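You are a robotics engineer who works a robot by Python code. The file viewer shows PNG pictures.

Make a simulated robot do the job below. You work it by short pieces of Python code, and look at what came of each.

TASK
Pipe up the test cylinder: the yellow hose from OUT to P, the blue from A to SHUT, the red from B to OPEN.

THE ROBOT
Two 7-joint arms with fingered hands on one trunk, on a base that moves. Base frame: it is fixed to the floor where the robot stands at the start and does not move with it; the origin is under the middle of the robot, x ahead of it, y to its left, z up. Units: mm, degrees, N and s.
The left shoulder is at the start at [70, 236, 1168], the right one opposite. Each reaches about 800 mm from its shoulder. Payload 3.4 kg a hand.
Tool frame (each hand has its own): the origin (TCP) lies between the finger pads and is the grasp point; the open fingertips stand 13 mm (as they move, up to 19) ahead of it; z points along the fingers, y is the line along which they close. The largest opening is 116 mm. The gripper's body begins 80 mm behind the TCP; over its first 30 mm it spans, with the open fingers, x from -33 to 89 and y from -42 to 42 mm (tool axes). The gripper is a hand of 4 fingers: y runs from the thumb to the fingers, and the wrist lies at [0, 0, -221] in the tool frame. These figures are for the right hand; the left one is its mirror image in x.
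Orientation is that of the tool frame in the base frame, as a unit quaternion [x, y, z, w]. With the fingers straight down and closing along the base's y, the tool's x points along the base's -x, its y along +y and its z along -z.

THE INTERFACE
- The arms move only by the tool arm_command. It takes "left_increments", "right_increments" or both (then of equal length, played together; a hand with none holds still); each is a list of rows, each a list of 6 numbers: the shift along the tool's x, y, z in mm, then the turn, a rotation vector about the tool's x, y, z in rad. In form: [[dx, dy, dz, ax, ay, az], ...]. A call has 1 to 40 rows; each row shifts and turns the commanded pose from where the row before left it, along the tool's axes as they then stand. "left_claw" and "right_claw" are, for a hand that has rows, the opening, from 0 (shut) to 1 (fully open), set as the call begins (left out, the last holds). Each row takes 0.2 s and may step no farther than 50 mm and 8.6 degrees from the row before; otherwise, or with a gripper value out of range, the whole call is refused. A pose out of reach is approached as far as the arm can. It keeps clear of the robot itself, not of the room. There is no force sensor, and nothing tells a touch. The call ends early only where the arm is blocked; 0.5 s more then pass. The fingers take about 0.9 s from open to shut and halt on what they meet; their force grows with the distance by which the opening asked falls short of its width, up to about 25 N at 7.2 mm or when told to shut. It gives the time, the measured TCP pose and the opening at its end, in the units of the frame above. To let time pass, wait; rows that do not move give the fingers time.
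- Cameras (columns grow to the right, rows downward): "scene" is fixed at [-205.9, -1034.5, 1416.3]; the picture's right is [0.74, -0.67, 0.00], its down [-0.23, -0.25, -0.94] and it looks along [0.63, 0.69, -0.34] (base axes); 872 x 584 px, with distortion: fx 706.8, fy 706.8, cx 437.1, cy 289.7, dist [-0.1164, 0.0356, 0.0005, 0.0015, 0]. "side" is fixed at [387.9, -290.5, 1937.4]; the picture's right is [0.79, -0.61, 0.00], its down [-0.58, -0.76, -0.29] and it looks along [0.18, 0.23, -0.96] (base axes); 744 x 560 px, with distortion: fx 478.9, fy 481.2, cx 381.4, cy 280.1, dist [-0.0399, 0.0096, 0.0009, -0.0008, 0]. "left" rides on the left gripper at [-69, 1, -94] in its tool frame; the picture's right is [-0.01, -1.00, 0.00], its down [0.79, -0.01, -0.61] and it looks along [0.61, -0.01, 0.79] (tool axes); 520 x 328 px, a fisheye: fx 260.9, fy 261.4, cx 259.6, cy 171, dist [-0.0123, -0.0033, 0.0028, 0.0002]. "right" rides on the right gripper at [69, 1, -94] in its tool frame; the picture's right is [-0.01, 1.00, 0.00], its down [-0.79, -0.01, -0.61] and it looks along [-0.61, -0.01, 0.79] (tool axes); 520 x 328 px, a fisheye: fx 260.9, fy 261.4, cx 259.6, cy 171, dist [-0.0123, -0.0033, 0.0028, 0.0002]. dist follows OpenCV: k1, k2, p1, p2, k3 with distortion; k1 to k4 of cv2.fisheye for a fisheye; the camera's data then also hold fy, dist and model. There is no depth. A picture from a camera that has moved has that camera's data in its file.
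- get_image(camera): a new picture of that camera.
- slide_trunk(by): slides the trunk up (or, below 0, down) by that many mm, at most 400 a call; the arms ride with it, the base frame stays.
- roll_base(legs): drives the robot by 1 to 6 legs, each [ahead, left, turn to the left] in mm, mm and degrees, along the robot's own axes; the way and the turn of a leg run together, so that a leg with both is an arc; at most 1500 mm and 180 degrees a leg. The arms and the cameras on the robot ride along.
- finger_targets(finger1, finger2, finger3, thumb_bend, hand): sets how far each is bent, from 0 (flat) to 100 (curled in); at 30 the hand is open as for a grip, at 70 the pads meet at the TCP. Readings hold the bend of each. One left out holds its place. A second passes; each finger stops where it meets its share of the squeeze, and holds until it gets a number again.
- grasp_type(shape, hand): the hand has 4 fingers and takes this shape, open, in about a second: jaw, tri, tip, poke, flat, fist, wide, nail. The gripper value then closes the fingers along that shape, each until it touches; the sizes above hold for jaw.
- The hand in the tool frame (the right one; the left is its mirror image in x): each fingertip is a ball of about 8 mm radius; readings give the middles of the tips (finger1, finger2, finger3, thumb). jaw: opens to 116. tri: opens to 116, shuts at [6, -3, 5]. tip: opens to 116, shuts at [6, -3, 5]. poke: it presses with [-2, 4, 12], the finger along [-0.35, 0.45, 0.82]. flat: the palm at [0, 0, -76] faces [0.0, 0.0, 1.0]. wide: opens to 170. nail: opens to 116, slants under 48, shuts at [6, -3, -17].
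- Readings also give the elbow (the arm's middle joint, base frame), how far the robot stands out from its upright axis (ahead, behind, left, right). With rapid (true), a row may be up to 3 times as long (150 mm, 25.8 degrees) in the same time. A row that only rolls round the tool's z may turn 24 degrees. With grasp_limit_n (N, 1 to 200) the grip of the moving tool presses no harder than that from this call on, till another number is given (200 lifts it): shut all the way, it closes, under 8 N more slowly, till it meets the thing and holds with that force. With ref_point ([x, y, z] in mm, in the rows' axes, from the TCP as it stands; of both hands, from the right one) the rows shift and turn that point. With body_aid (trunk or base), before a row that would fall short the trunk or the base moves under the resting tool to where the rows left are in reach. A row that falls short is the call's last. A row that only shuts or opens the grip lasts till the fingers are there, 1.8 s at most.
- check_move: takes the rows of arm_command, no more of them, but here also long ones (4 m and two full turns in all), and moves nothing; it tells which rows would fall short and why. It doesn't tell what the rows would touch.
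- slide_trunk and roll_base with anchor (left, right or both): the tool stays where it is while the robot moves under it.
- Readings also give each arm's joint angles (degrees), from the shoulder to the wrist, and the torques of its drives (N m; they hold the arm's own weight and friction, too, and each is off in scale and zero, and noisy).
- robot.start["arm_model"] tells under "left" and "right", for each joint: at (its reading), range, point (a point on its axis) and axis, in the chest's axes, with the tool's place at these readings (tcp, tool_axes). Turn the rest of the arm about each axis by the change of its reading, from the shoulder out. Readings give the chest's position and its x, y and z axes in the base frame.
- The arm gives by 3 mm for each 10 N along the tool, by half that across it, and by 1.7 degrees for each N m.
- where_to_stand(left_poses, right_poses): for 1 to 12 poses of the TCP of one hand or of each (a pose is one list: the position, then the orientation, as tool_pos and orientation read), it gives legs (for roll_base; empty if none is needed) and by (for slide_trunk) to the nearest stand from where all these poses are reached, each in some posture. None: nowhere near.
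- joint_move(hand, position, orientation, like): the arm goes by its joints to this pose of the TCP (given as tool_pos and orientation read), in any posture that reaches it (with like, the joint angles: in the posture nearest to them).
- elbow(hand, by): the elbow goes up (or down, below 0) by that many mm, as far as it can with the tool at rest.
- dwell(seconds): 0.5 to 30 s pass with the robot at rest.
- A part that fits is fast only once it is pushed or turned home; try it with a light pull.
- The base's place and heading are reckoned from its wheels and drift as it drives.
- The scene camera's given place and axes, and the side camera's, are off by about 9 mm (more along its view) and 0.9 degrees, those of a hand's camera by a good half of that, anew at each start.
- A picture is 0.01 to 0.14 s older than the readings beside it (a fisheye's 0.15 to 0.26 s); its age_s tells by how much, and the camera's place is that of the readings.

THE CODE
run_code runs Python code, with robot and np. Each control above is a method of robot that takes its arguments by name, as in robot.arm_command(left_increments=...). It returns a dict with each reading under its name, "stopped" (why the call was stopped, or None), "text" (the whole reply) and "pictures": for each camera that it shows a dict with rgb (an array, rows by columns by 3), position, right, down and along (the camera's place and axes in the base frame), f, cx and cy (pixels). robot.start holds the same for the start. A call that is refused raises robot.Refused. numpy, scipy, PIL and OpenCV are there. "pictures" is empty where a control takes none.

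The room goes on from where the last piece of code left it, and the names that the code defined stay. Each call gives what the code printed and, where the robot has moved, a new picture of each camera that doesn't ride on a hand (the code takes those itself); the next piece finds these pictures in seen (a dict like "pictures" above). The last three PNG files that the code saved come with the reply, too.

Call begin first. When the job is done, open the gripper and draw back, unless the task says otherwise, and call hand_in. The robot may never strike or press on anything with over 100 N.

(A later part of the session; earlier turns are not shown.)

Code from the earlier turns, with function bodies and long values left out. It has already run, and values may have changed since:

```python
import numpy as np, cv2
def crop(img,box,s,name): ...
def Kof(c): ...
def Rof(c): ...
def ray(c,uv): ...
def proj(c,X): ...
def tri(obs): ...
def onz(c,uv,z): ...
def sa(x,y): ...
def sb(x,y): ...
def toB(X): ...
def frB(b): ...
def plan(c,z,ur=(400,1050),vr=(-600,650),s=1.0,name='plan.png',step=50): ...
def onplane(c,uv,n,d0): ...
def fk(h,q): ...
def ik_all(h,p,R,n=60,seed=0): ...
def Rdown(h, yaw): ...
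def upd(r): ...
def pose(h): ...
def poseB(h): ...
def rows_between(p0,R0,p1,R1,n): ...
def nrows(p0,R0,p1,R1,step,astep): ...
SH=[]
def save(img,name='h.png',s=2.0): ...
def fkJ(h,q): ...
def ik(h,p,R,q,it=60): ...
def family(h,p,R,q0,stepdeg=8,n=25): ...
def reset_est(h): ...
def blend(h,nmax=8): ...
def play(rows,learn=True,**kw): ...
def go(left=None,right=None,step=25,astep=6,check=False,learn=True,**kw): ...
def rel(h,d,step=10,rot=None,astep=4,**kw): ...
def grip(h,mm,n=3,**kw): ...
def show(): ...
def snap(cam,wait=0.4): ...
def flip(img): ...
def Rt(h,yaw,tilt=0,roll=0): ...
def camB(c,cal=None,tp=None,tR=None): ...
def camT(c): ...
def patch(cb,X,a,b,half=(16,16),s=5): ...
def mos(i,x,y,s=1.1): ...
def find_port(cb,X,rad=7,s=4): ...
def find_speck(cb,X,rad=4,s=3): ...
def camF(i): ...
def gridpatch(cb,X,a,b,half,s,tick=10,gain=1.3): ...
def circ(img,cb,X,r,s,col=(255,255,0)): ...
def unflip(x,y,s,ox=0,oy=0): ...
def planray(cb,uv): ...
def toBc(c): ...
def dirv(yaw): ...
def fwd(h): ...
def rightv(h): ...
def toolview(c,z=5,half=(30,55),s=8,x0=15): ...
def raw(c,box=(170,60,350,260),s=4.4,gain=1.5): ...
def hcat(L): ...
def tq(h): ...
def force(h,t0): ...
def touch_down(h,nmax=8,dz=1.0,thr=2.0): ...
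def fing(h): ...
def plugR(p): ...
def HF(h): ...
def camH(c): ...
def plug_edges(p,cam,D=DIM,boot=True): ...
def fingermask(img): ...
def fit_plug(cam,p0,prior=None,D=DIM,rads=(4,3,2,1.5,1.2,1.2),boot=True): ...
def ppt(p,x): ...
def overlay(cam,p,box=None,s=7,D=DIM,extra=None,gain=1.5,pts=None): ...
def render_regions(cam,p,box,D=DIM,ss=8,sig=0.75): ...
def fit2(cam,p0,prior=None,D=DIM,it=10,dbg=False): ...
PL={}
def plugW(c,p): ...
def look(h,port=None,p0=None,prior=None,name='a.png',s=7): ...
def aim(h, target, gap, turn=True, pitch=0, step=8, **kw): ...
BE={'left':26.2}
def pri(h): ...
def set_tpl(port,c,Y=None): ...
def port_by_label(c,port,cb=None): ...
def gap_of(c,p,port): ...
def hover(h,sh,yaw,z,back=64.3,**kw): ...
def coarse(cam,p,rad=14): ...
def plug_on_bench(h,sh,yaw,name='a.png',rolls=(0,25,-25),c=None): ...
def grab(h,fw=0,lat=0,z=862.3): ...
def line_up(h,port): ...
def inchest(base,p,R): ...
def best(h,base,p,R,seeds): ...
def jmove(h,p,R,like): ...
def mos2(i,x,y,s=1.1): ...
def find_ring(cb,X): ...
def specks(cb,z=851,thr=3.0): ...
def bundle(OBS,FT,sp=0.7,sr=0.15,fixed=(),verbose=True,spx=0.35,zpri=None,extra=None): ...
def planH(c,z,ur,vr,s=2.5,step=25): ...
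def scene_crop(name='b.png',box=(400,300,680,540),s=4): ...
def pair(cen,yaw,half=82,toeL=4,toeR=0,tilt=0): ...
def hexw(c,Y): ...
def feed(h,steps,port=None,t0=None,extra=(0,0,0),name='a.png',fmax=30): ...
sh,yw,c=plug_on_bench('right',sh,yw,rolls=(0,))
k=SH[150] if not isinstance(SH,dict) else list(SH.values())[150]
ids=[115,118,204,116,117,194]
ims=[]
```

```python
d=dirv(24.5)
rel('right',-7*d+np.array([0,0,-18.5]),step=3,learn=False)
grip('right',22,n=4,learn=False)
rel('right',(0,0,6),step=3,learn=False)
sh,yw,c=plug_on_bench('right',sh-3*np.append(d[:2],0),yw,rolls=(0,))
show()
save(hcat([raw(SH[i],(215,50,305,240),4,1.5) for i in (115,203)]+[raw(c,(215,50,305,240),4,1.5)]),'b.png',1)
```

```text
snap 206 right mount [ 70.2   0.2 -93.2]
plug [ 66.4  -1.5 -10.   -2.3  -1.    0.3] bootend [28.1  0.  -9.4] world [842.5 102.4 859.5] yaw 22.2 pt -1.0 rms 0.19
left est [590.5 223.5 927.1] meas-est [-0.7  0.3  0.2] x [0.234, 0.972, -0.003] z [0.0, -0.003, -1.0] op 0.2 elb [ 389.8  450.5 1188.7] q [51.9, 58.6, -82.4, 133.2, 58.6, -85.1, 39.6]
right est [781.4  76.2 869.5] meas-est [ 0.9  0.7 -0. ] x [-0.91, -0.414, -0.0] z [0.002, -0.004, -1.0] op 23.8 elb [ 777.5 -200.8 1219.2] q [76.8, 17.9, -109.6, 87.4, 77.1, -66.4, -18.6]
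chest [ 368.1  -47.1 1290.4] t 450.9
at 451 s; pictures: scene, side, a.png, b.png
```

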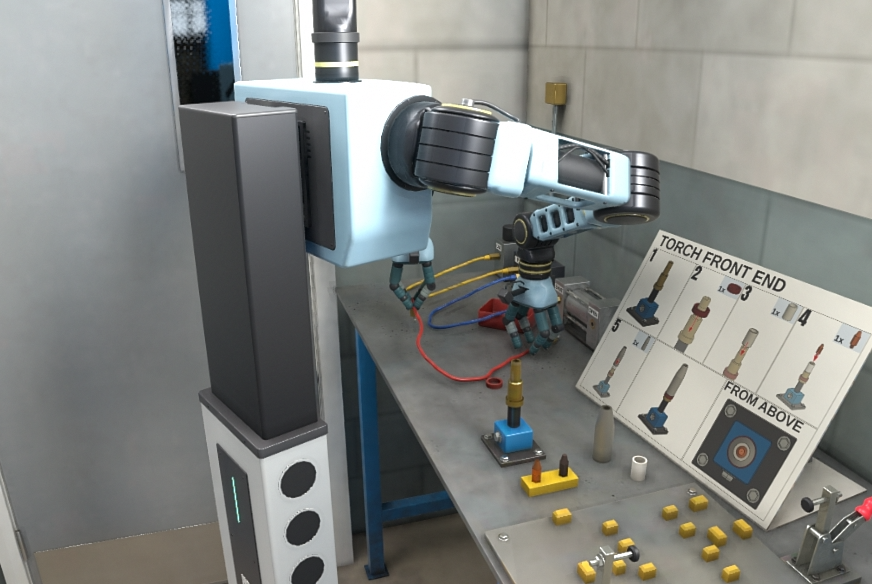

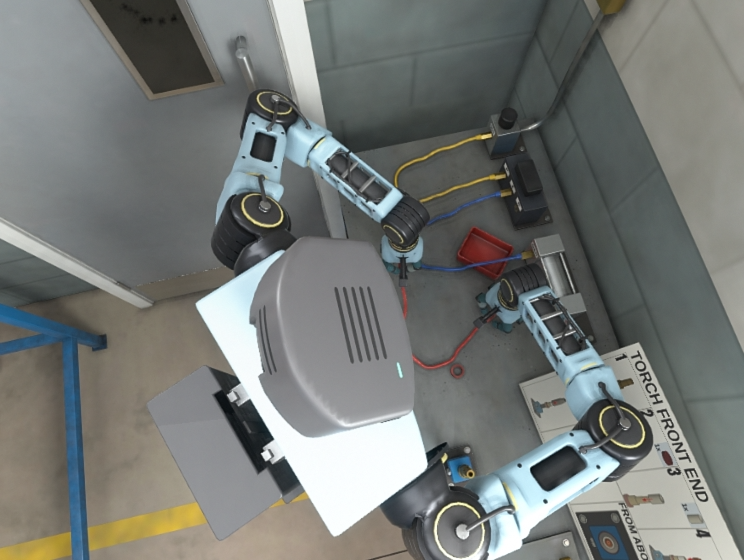

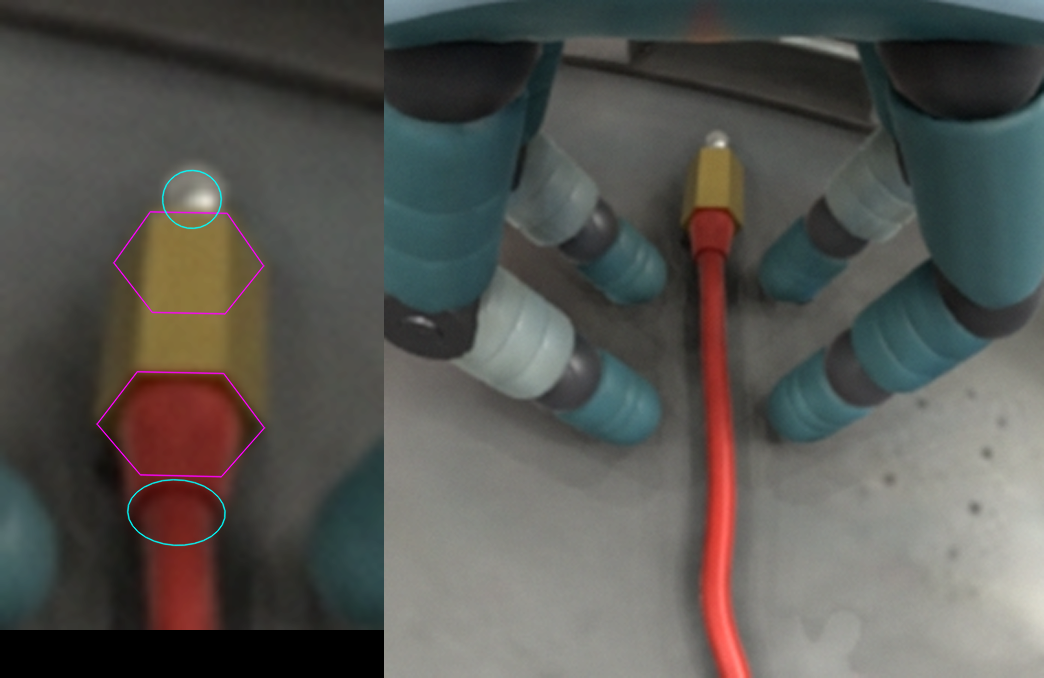

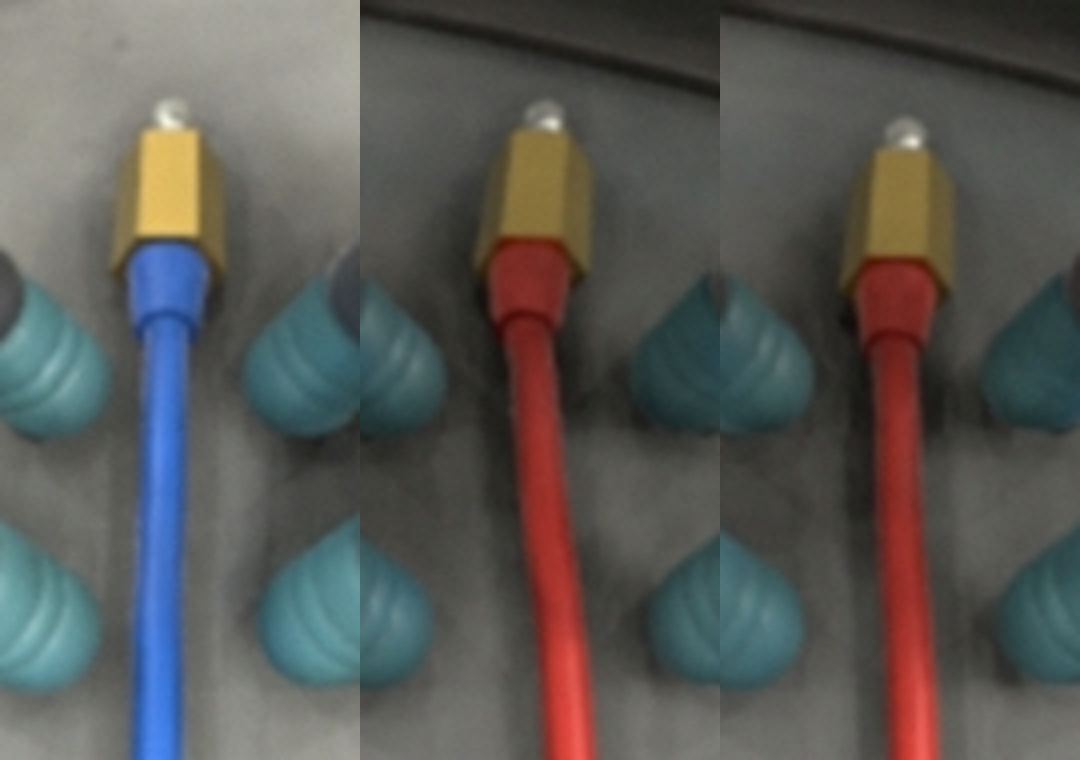

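```python
grip('right',18,n=3,learn=False)
grab('right',2.6,0,z=862.3)
rel('right',(0,0,20),step=4,learn=False)
r=look('right',prior=pri('right'))
fing('right')
scene_crop('b.png',(480,280,590,370),9)
```

```text
snap 207 right mount [ 68.7  -0.2 -94.1]
at bench [61.2 -2.1 -4.9 -2.3 -1.9  0.5] BE 22.978184523608547 rms 0.22059577703475952 m-c [-0.1  0.5  1.8]
right 0.0 [[18.7, 7.9, 6.0], [-18.5, 9.2, 5.9], [-19.4, -9.3, 5.9], [18.3, -7.3, 6.1]] [70.0, 69.0, 69.0, 70.0]
snap 208 right mount [ 69.3   1.2 -95.5]
plug in hand [ 57.8  -1.9 -19.6  -3.  -24.6   0.2] bootend [23.  -0.1 -3.6] rms 0.22 | world sh [837.2  99.5 862.7] tip [850.7 104.8 856. ] yaw 21.5 pitch -24.6
right 0.0 [[18.3, 8.0, 4.3], [-18.5, 9.2, 5.9], [-18.6, -8.3, 5.3], [18.3, -7.3, 6.1]] [70.0, 69.0, 69.0, 70.0]
at 457 s; pictures: scene, side, a.png, b.png
```

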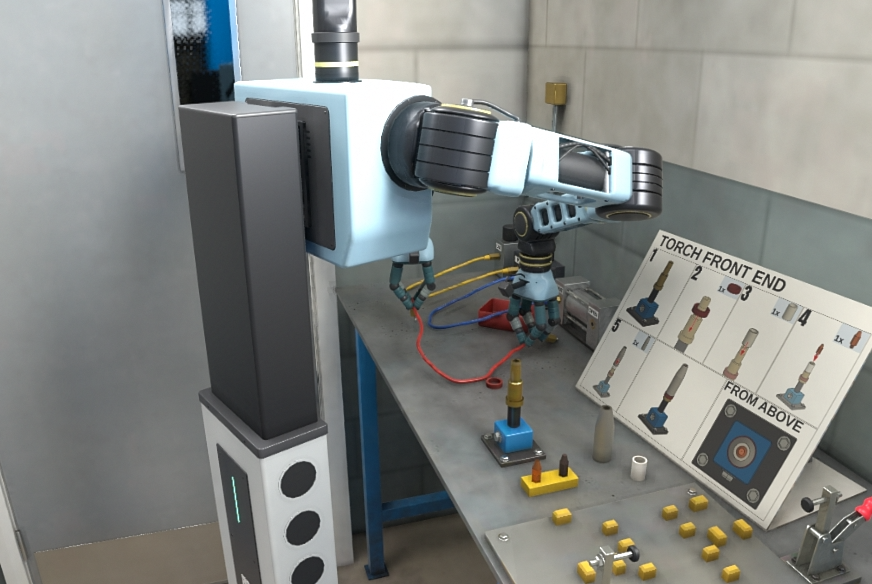

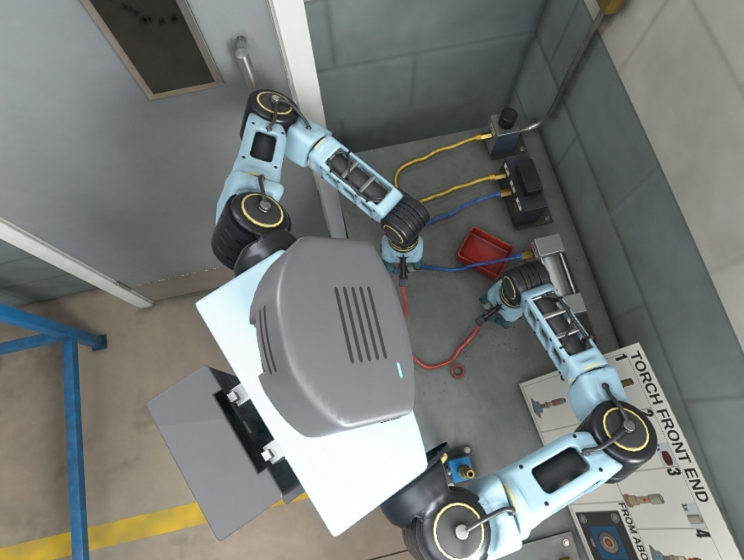

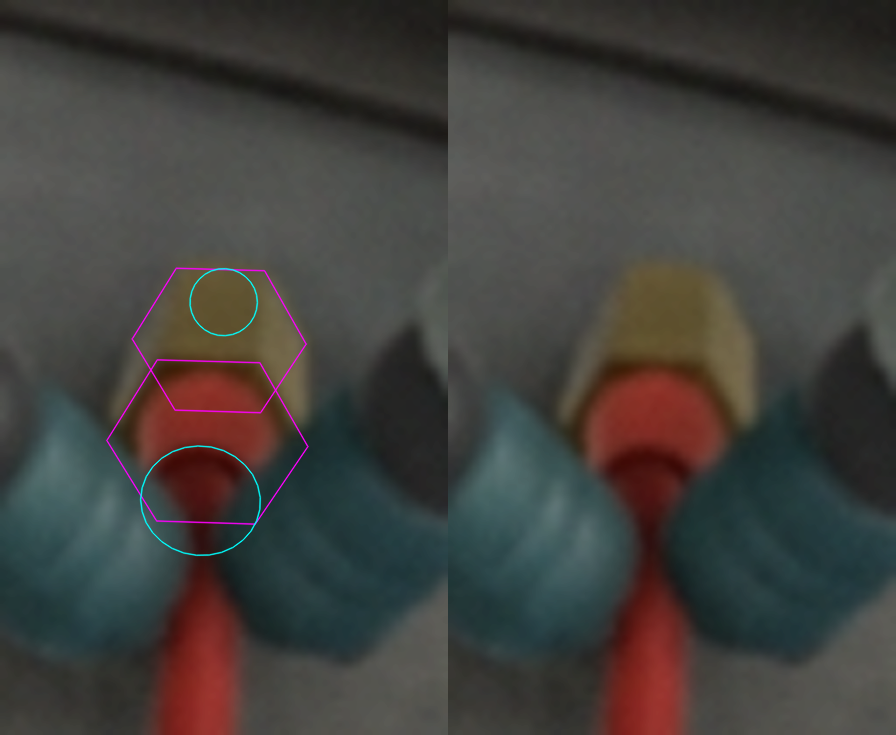

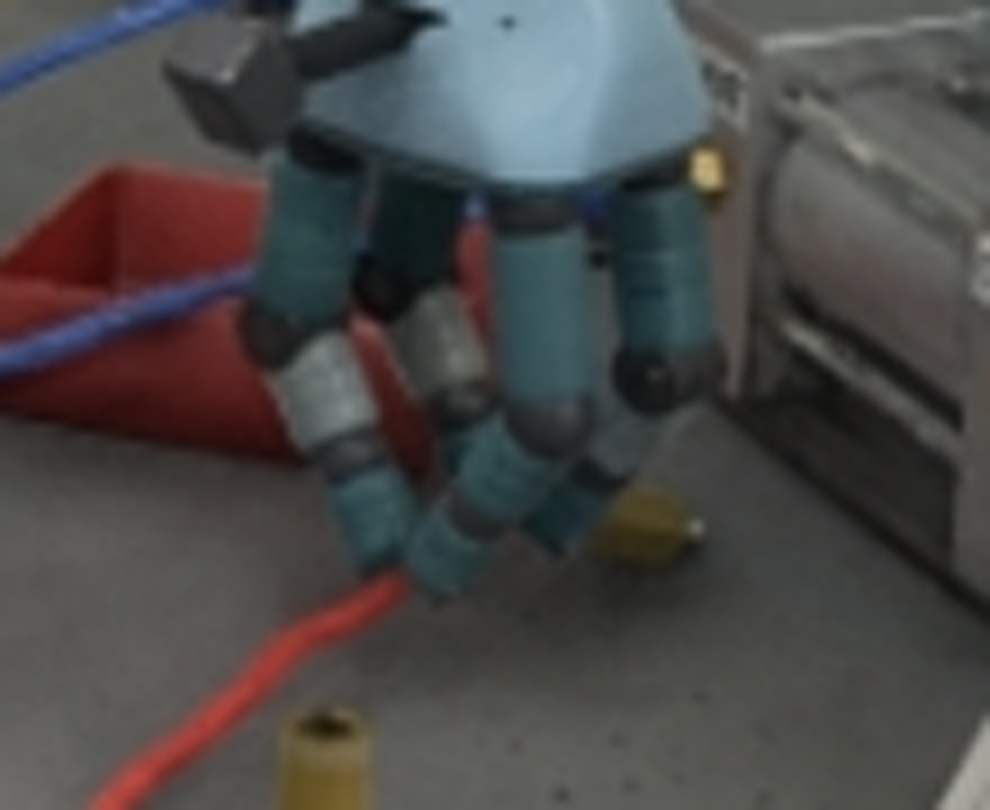

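```python
ids=[107,108,109,110,112]
save(hcat([raw(SH[i],(205,30,315,240),3,1.3) for i in ids]),'a.png',1)
for i in ids:
    s=SH[i]; print(i,np.round(s['tp'],1),np.round(s['st']['left_fingertips'],1).tolist())
import dis
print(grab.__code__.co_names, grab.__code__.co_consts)
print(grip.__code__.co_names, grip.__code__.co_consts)
scene_crop('b.png',(395,240,595,345),7)
```

```text
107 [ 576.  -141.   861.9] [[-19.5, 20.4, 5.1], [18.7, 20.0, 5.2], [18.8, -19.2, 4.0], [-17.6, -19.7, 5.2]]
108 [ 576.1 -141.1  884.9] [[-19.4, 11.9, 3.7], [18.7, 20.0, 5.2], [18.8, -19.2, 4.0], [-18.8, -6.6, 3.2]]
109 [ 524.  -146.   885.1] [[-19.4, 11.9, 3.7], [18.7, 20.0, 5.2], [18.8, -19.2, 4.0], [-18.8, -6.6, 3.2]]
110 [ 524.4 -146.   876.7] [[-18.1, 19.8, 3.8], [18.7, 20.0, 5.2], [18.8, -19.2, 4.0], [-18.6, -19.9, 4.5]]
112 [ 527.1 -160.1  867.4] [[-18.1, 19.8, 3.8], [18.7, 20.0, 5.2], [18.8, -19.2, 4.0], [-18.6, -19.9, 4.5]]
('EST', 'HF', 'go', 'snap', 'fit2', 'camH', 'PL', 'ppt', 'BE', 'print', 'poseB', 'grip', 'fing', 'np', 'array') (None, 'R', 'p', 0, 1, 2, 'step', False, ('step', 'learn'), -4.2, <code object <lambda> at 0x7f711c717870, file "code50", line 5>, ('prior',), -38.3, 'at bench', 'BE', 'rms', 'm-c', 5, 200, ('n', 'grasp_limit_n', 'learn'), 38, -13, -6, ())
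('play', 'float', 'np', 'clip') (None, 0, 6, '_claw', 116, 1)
at 457 s; pictures: a.png, b.png
```

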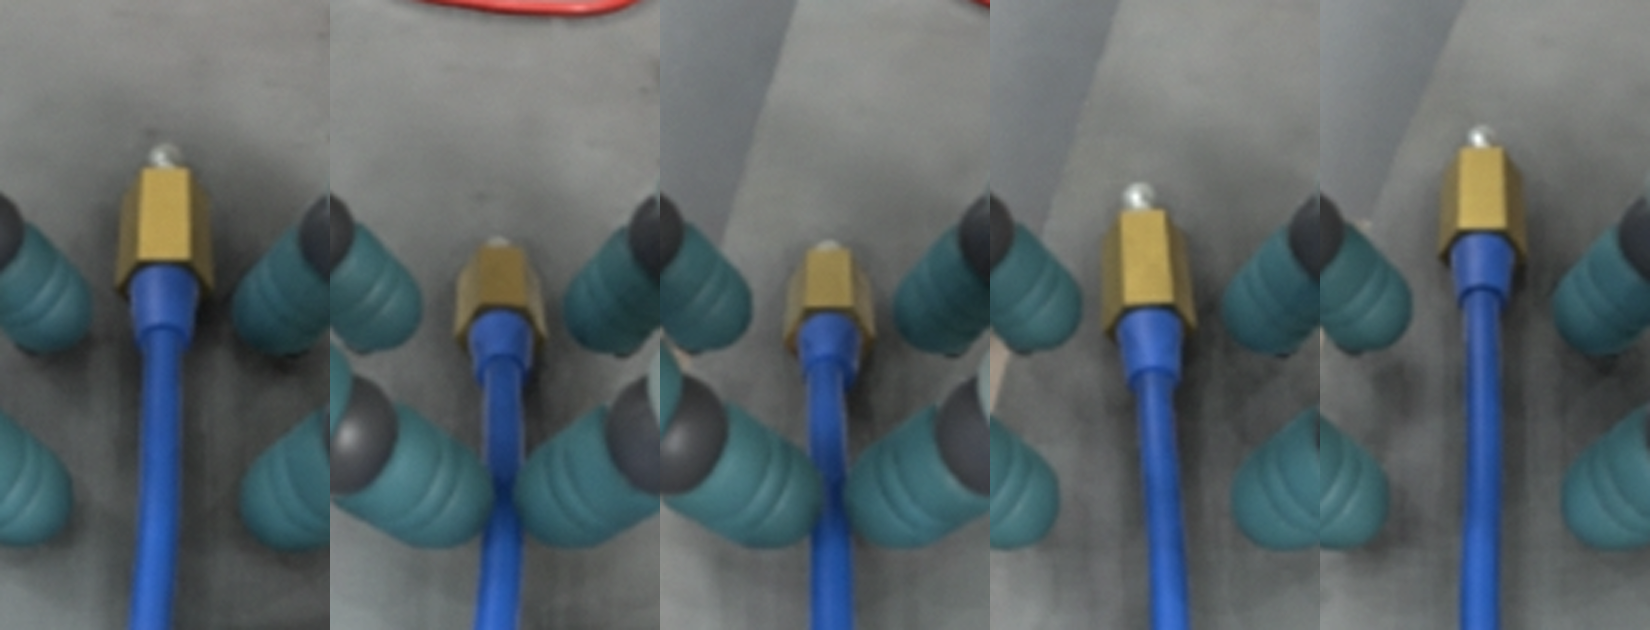

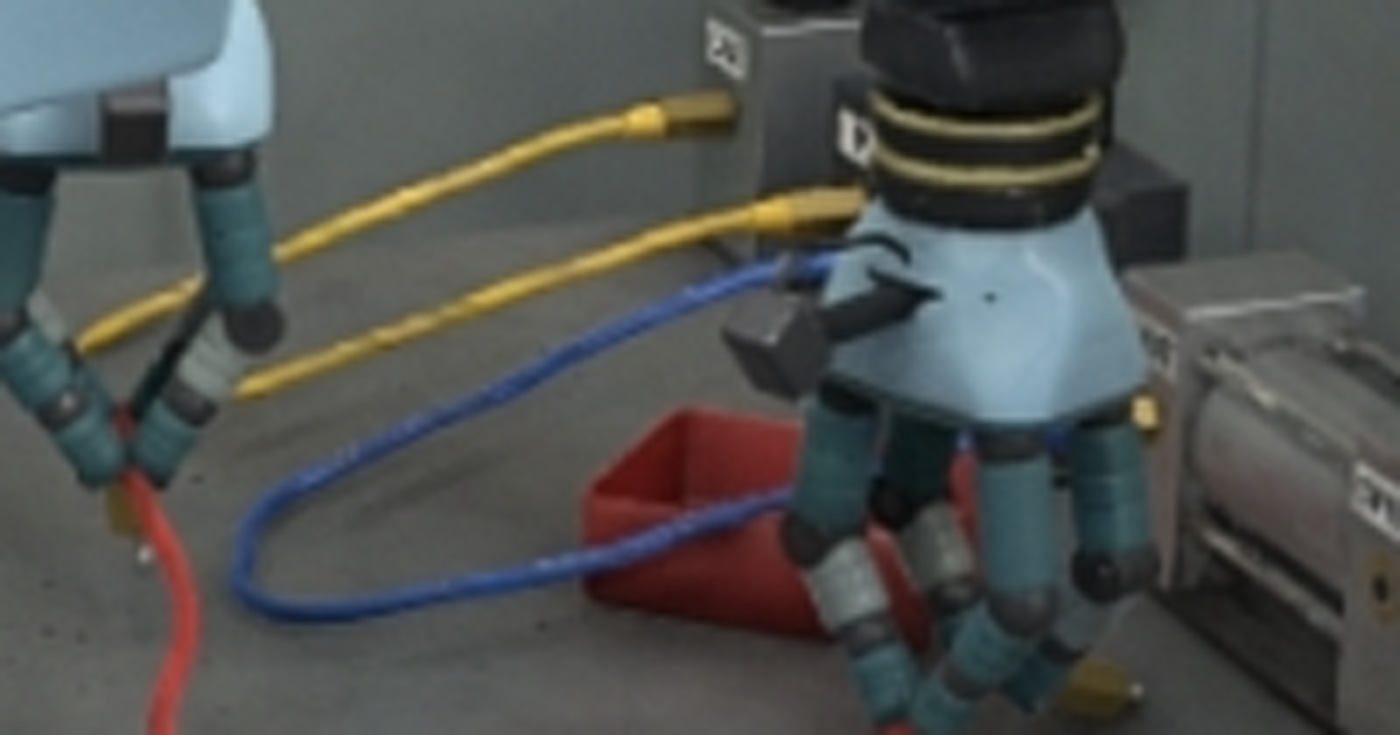

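```python
import cv2
ims=[]
for i in range(0,60):
    s=SH[i]
    if s['cam']!='left' or 'st' not in s: continue
    st=s['st']
    if s['tp'][2]>905: continue
    im=np.ascontiguousarray(raw(s,(180,50,340,270),1.25,1.2))
    cv2.putText(im,f"{i} {st['left_shape']} z{s['tp'][2]:.0f} o{st['left_opening']:.0f}",(2,14),0,0.5,(0,255,0),1)
    ims.append(im)
print(len(ims))
rows=[hcat(ims[k:k+8]) for k in range(0,len(ims),8)]
W=max(r.shape[1] for r in rows)
rows=[np.pad(r,((0,0),(0,W-r.shape[1]),(0,0))) for r in rows]
save(np.vstack(rows[:4]),'a.png',1)
if len(rows)>4: save(np.vstack(rows[4:]),'b.png',1)
```

```text
28
at 457 s; pictures: a.png
```

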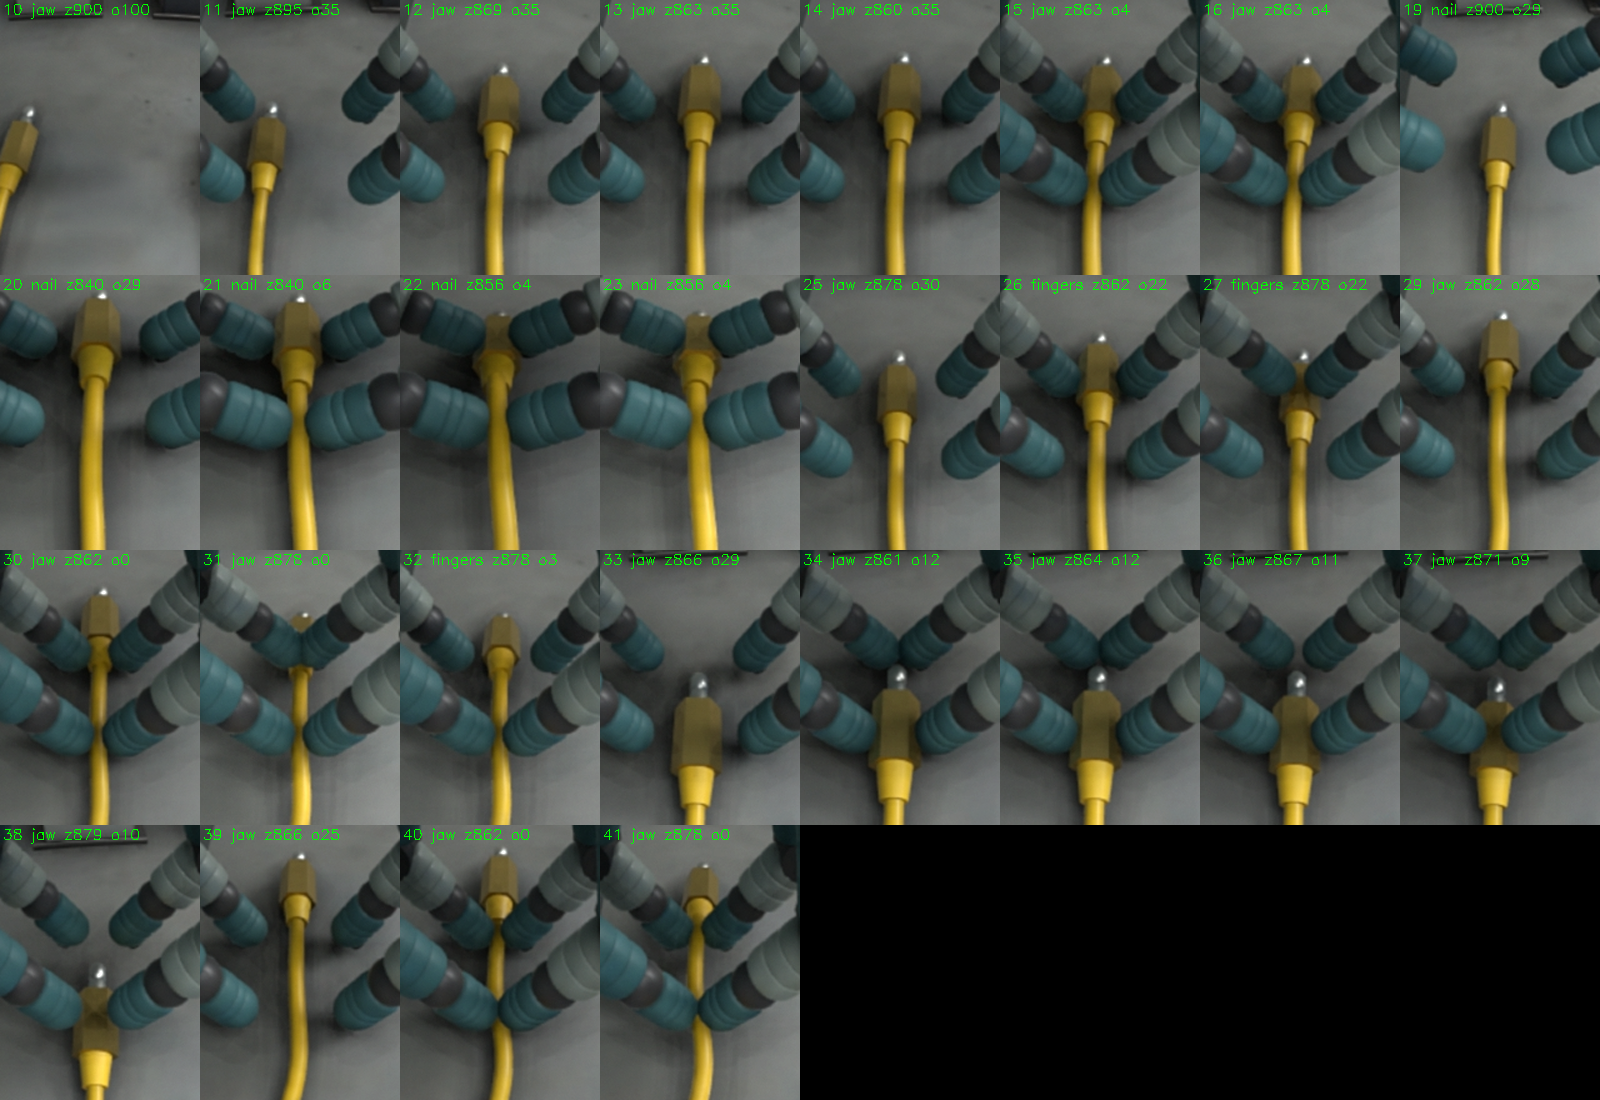

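```python
rel('right',(0,0,14),step=4,learn=False)
c1=snap('right',0.6); s1=snap('scene',0)
rel('right',(-4,4,32),step=5,learn=False)
c2=snap('right',1.0); s2=snap('scene',0)
save(hcat([raw(c1,(215,50,305,240),4,1.5),raw(c2,(215,50,305,240),4,1.5)]),'a.png',1)
save(hcat([raw(s1,(500,280,580,360),8,1.3),raw(s2,(500,280,580,360),8,1.3)]),'b.png',1)
show()
```

```text
snap 211 right mount [ 68.8   0.2 -94.6]
snap 213 right mount [ 70.2   1.4 -93.3]
left est [590.5 223.5 927.1] meas-est [-0.6  0.2  0.3] x [0.234, 0.972, -0.003] z [0.0, -0.003, -1.0] op 0.2 elb [ 387.6  448.2 1187.8] q [52.1, 58.6, -82.2, 133.4, 58.9, -85.3, 39.7]
right est [779.8  81.3 928.3] meas-est [0.4 0.1 0.4] x [-0.91, -0.414, -0.0] z [0.002, -0.004, -1.0] op 0.0 elb [ 787.7 -205.7 1247.8] q [83.0, 19.8, -106.1, 93.8, 81.6, -72.2, -16.8]
chest [ 367.3  -46.5 1288. ] t 460.2
at 462 s; pictures: scene, side, a.png, b.png
```

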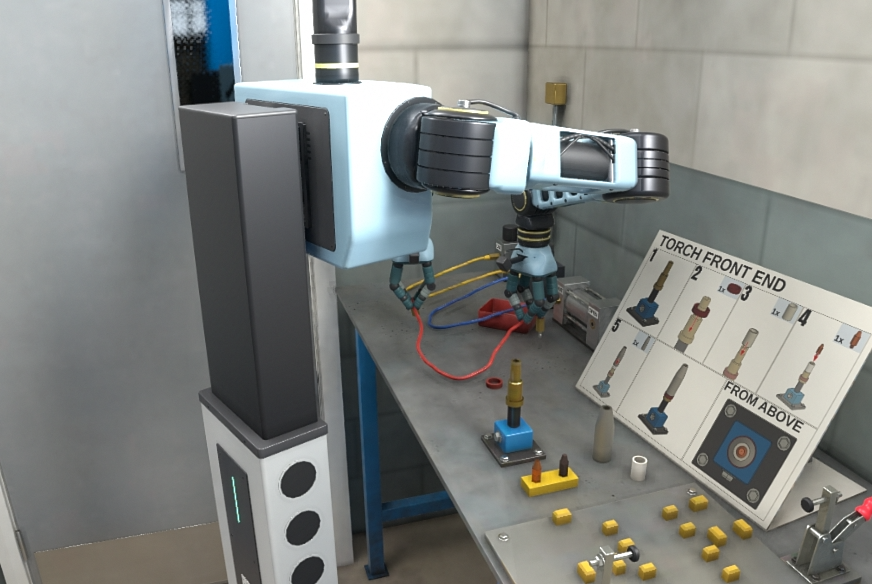

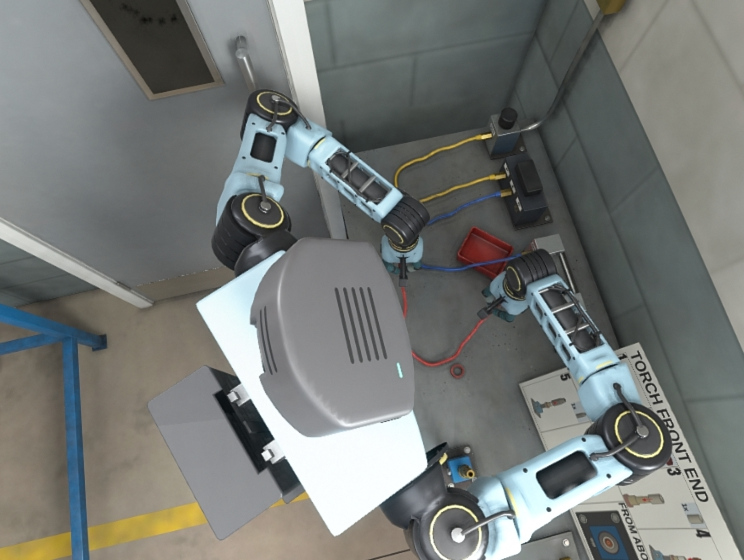

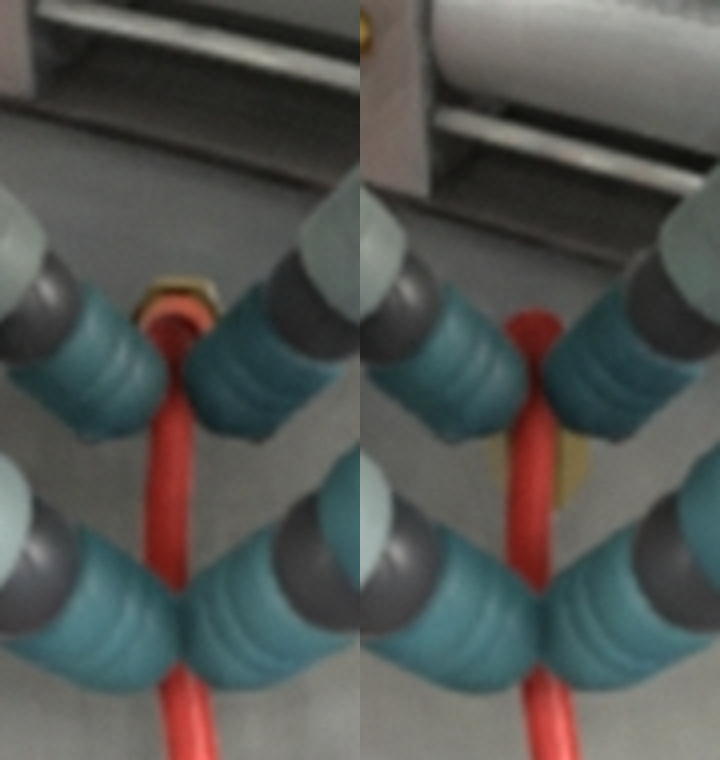

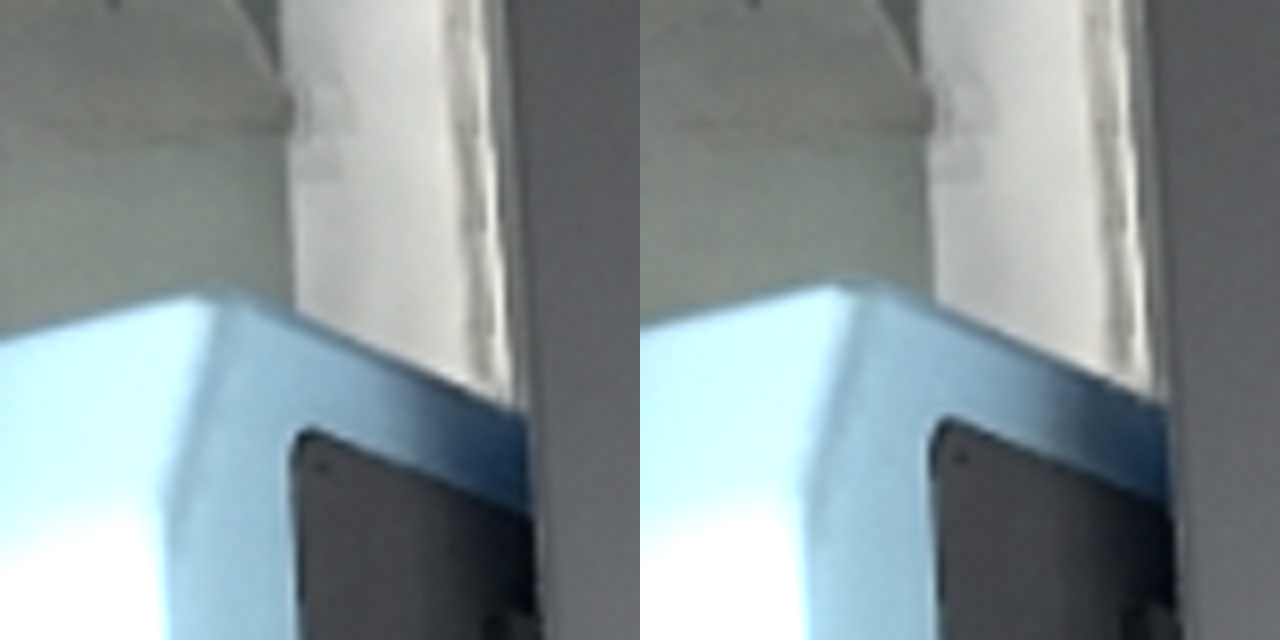

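```python
go(left=(np.array([625,218,955.]),Rt('left',62,0,0)),right=(np.array([778,70,950.]),Rt('right',20,0,0)),step=8,astep=3,learn=False)
show()
go(left=(np.array([670,235,985.]),Rt('left',40,0,0)),right=(np.array([775,58,965.]),Rt('right',12,0,0)),step=8,astep=3,learn=False)
show()
```

```text
left est [625. 218. 955.] meas-est [ 0.1 -0.4  0.8] x [0.467, 0.884, -0.003] z [-0.006, 0.0, -1.0] op 0.2 elb [ 416.   444.4 1191.6] q [57.8, 52.9, -80.0, 128.9, 65.3, -89.5, 25.0]
right est [778.  70. 950.] meas-est [0.4 0.2 0.3] x [-0.94, -0.34, -0.004] z [0.004, 0.002, -1.0] op 0.0 elb [ 792.8 -221.6 1257.8] q [85.0, 23.4, -104.7, 98.8, 82.3, -74.2, -11.3]
chest [ 367.6  -46.8 1288. ] t 466.2
left est [670. 235. 985.] meas-est [-0.3  0.1 -0.1] x [0.764, 0.645, -0.0] z [0.001, -0.002, -1.0] op 0.2 elb [ 443.7  440.2 1207.5] q [64.0, 49.7, -77.6, 121.0, 71.8, -91.7, -2.1]
right est [775.  58. 965.] meas-est [ 0.2 -0.9  1.3] x [-0.978, -0.211, -0.0] z [0.001, -0.002, -1.0] op 0.0 elb [ 790.5 -239.1 1270.3] q [86.2, 26.4, -103.5, 102.8, 83.0, -76.0, -2.9]
chest [ 367.6  -46.6 1288. ] t 468.7
at 469 s; pictures: scene, side
```

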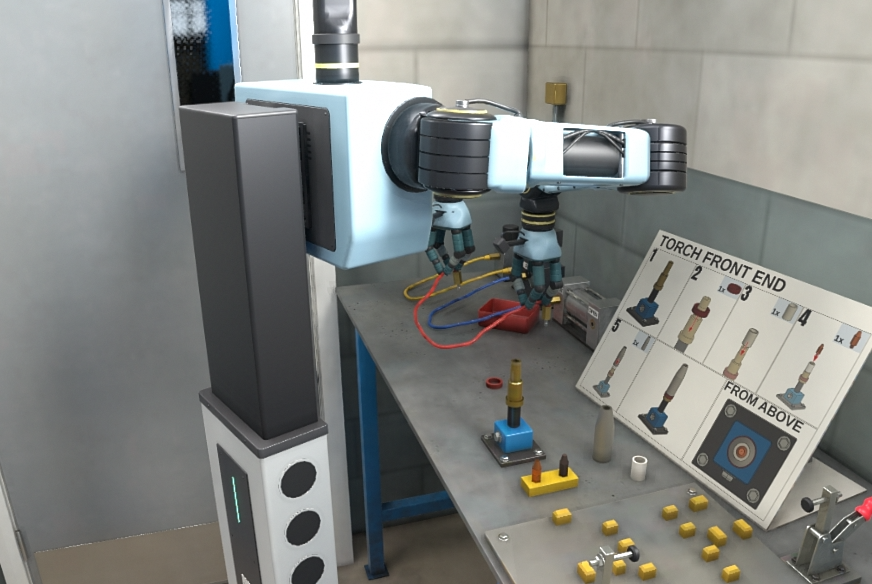

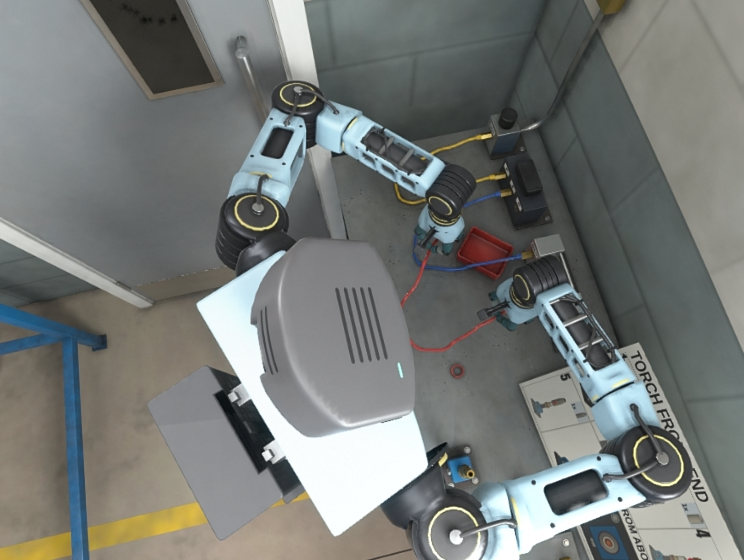

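```python
go(left=(np.array([740,280,990.]),Rt('left',15,0,0)),right=(np.array([775,55,965.]),Rt('right',8,0,0)),step=8,astep=3,learn=False)
go(left=(np.array([790,298,990.]),Rt('left',-0.5,0,0)),right=(np.array([780,55,965.]),Rt('right',5,0,0)),step=8,astep=3,learn=False)
show()
cl1=snap('left',1.0); cr1=snap('right',0)
save(raw(cl1,(0,0,520,328),2,1.3),'a.png',1)
save(raw(cr1,(0,0,520,328),2,1.3),'b.png',1)
scene_crop('c.png',(440,220,620,370),7)
```

```text
left est [790. 298. 990.] meas-est [-0.2 -0.5  0.1] x [1.0, -0.005, -0.003] z [-0.003, 0.003, -1.0] op 0.2 elb [ 505.5  410.8 1223.6] q [72.3, 36.4, -78.7, 86.7, 75.5, -89.8, -62.8]
right est [780.  55. 965.] meas-est [-0.2 -1.7 -0.6] x [-0.996, -0.091, 0.004] z [-0.004, 0.001, -1.0] op 0.0 elb [ 791.2 -243.4 1266.9] q [85.8, 27.5, -103.0, 102.8, 82.9, -76.1, 2.9]
chest [ 369.3  -46.1 1289.3] t 475.0
snap 215 left mount [-69.5   0.6 -94.4]
snap 216 right mount [ 69.6   0.  -95. ]
at 476 s; pictures: scene, side, a.png, b.png, c.png
```

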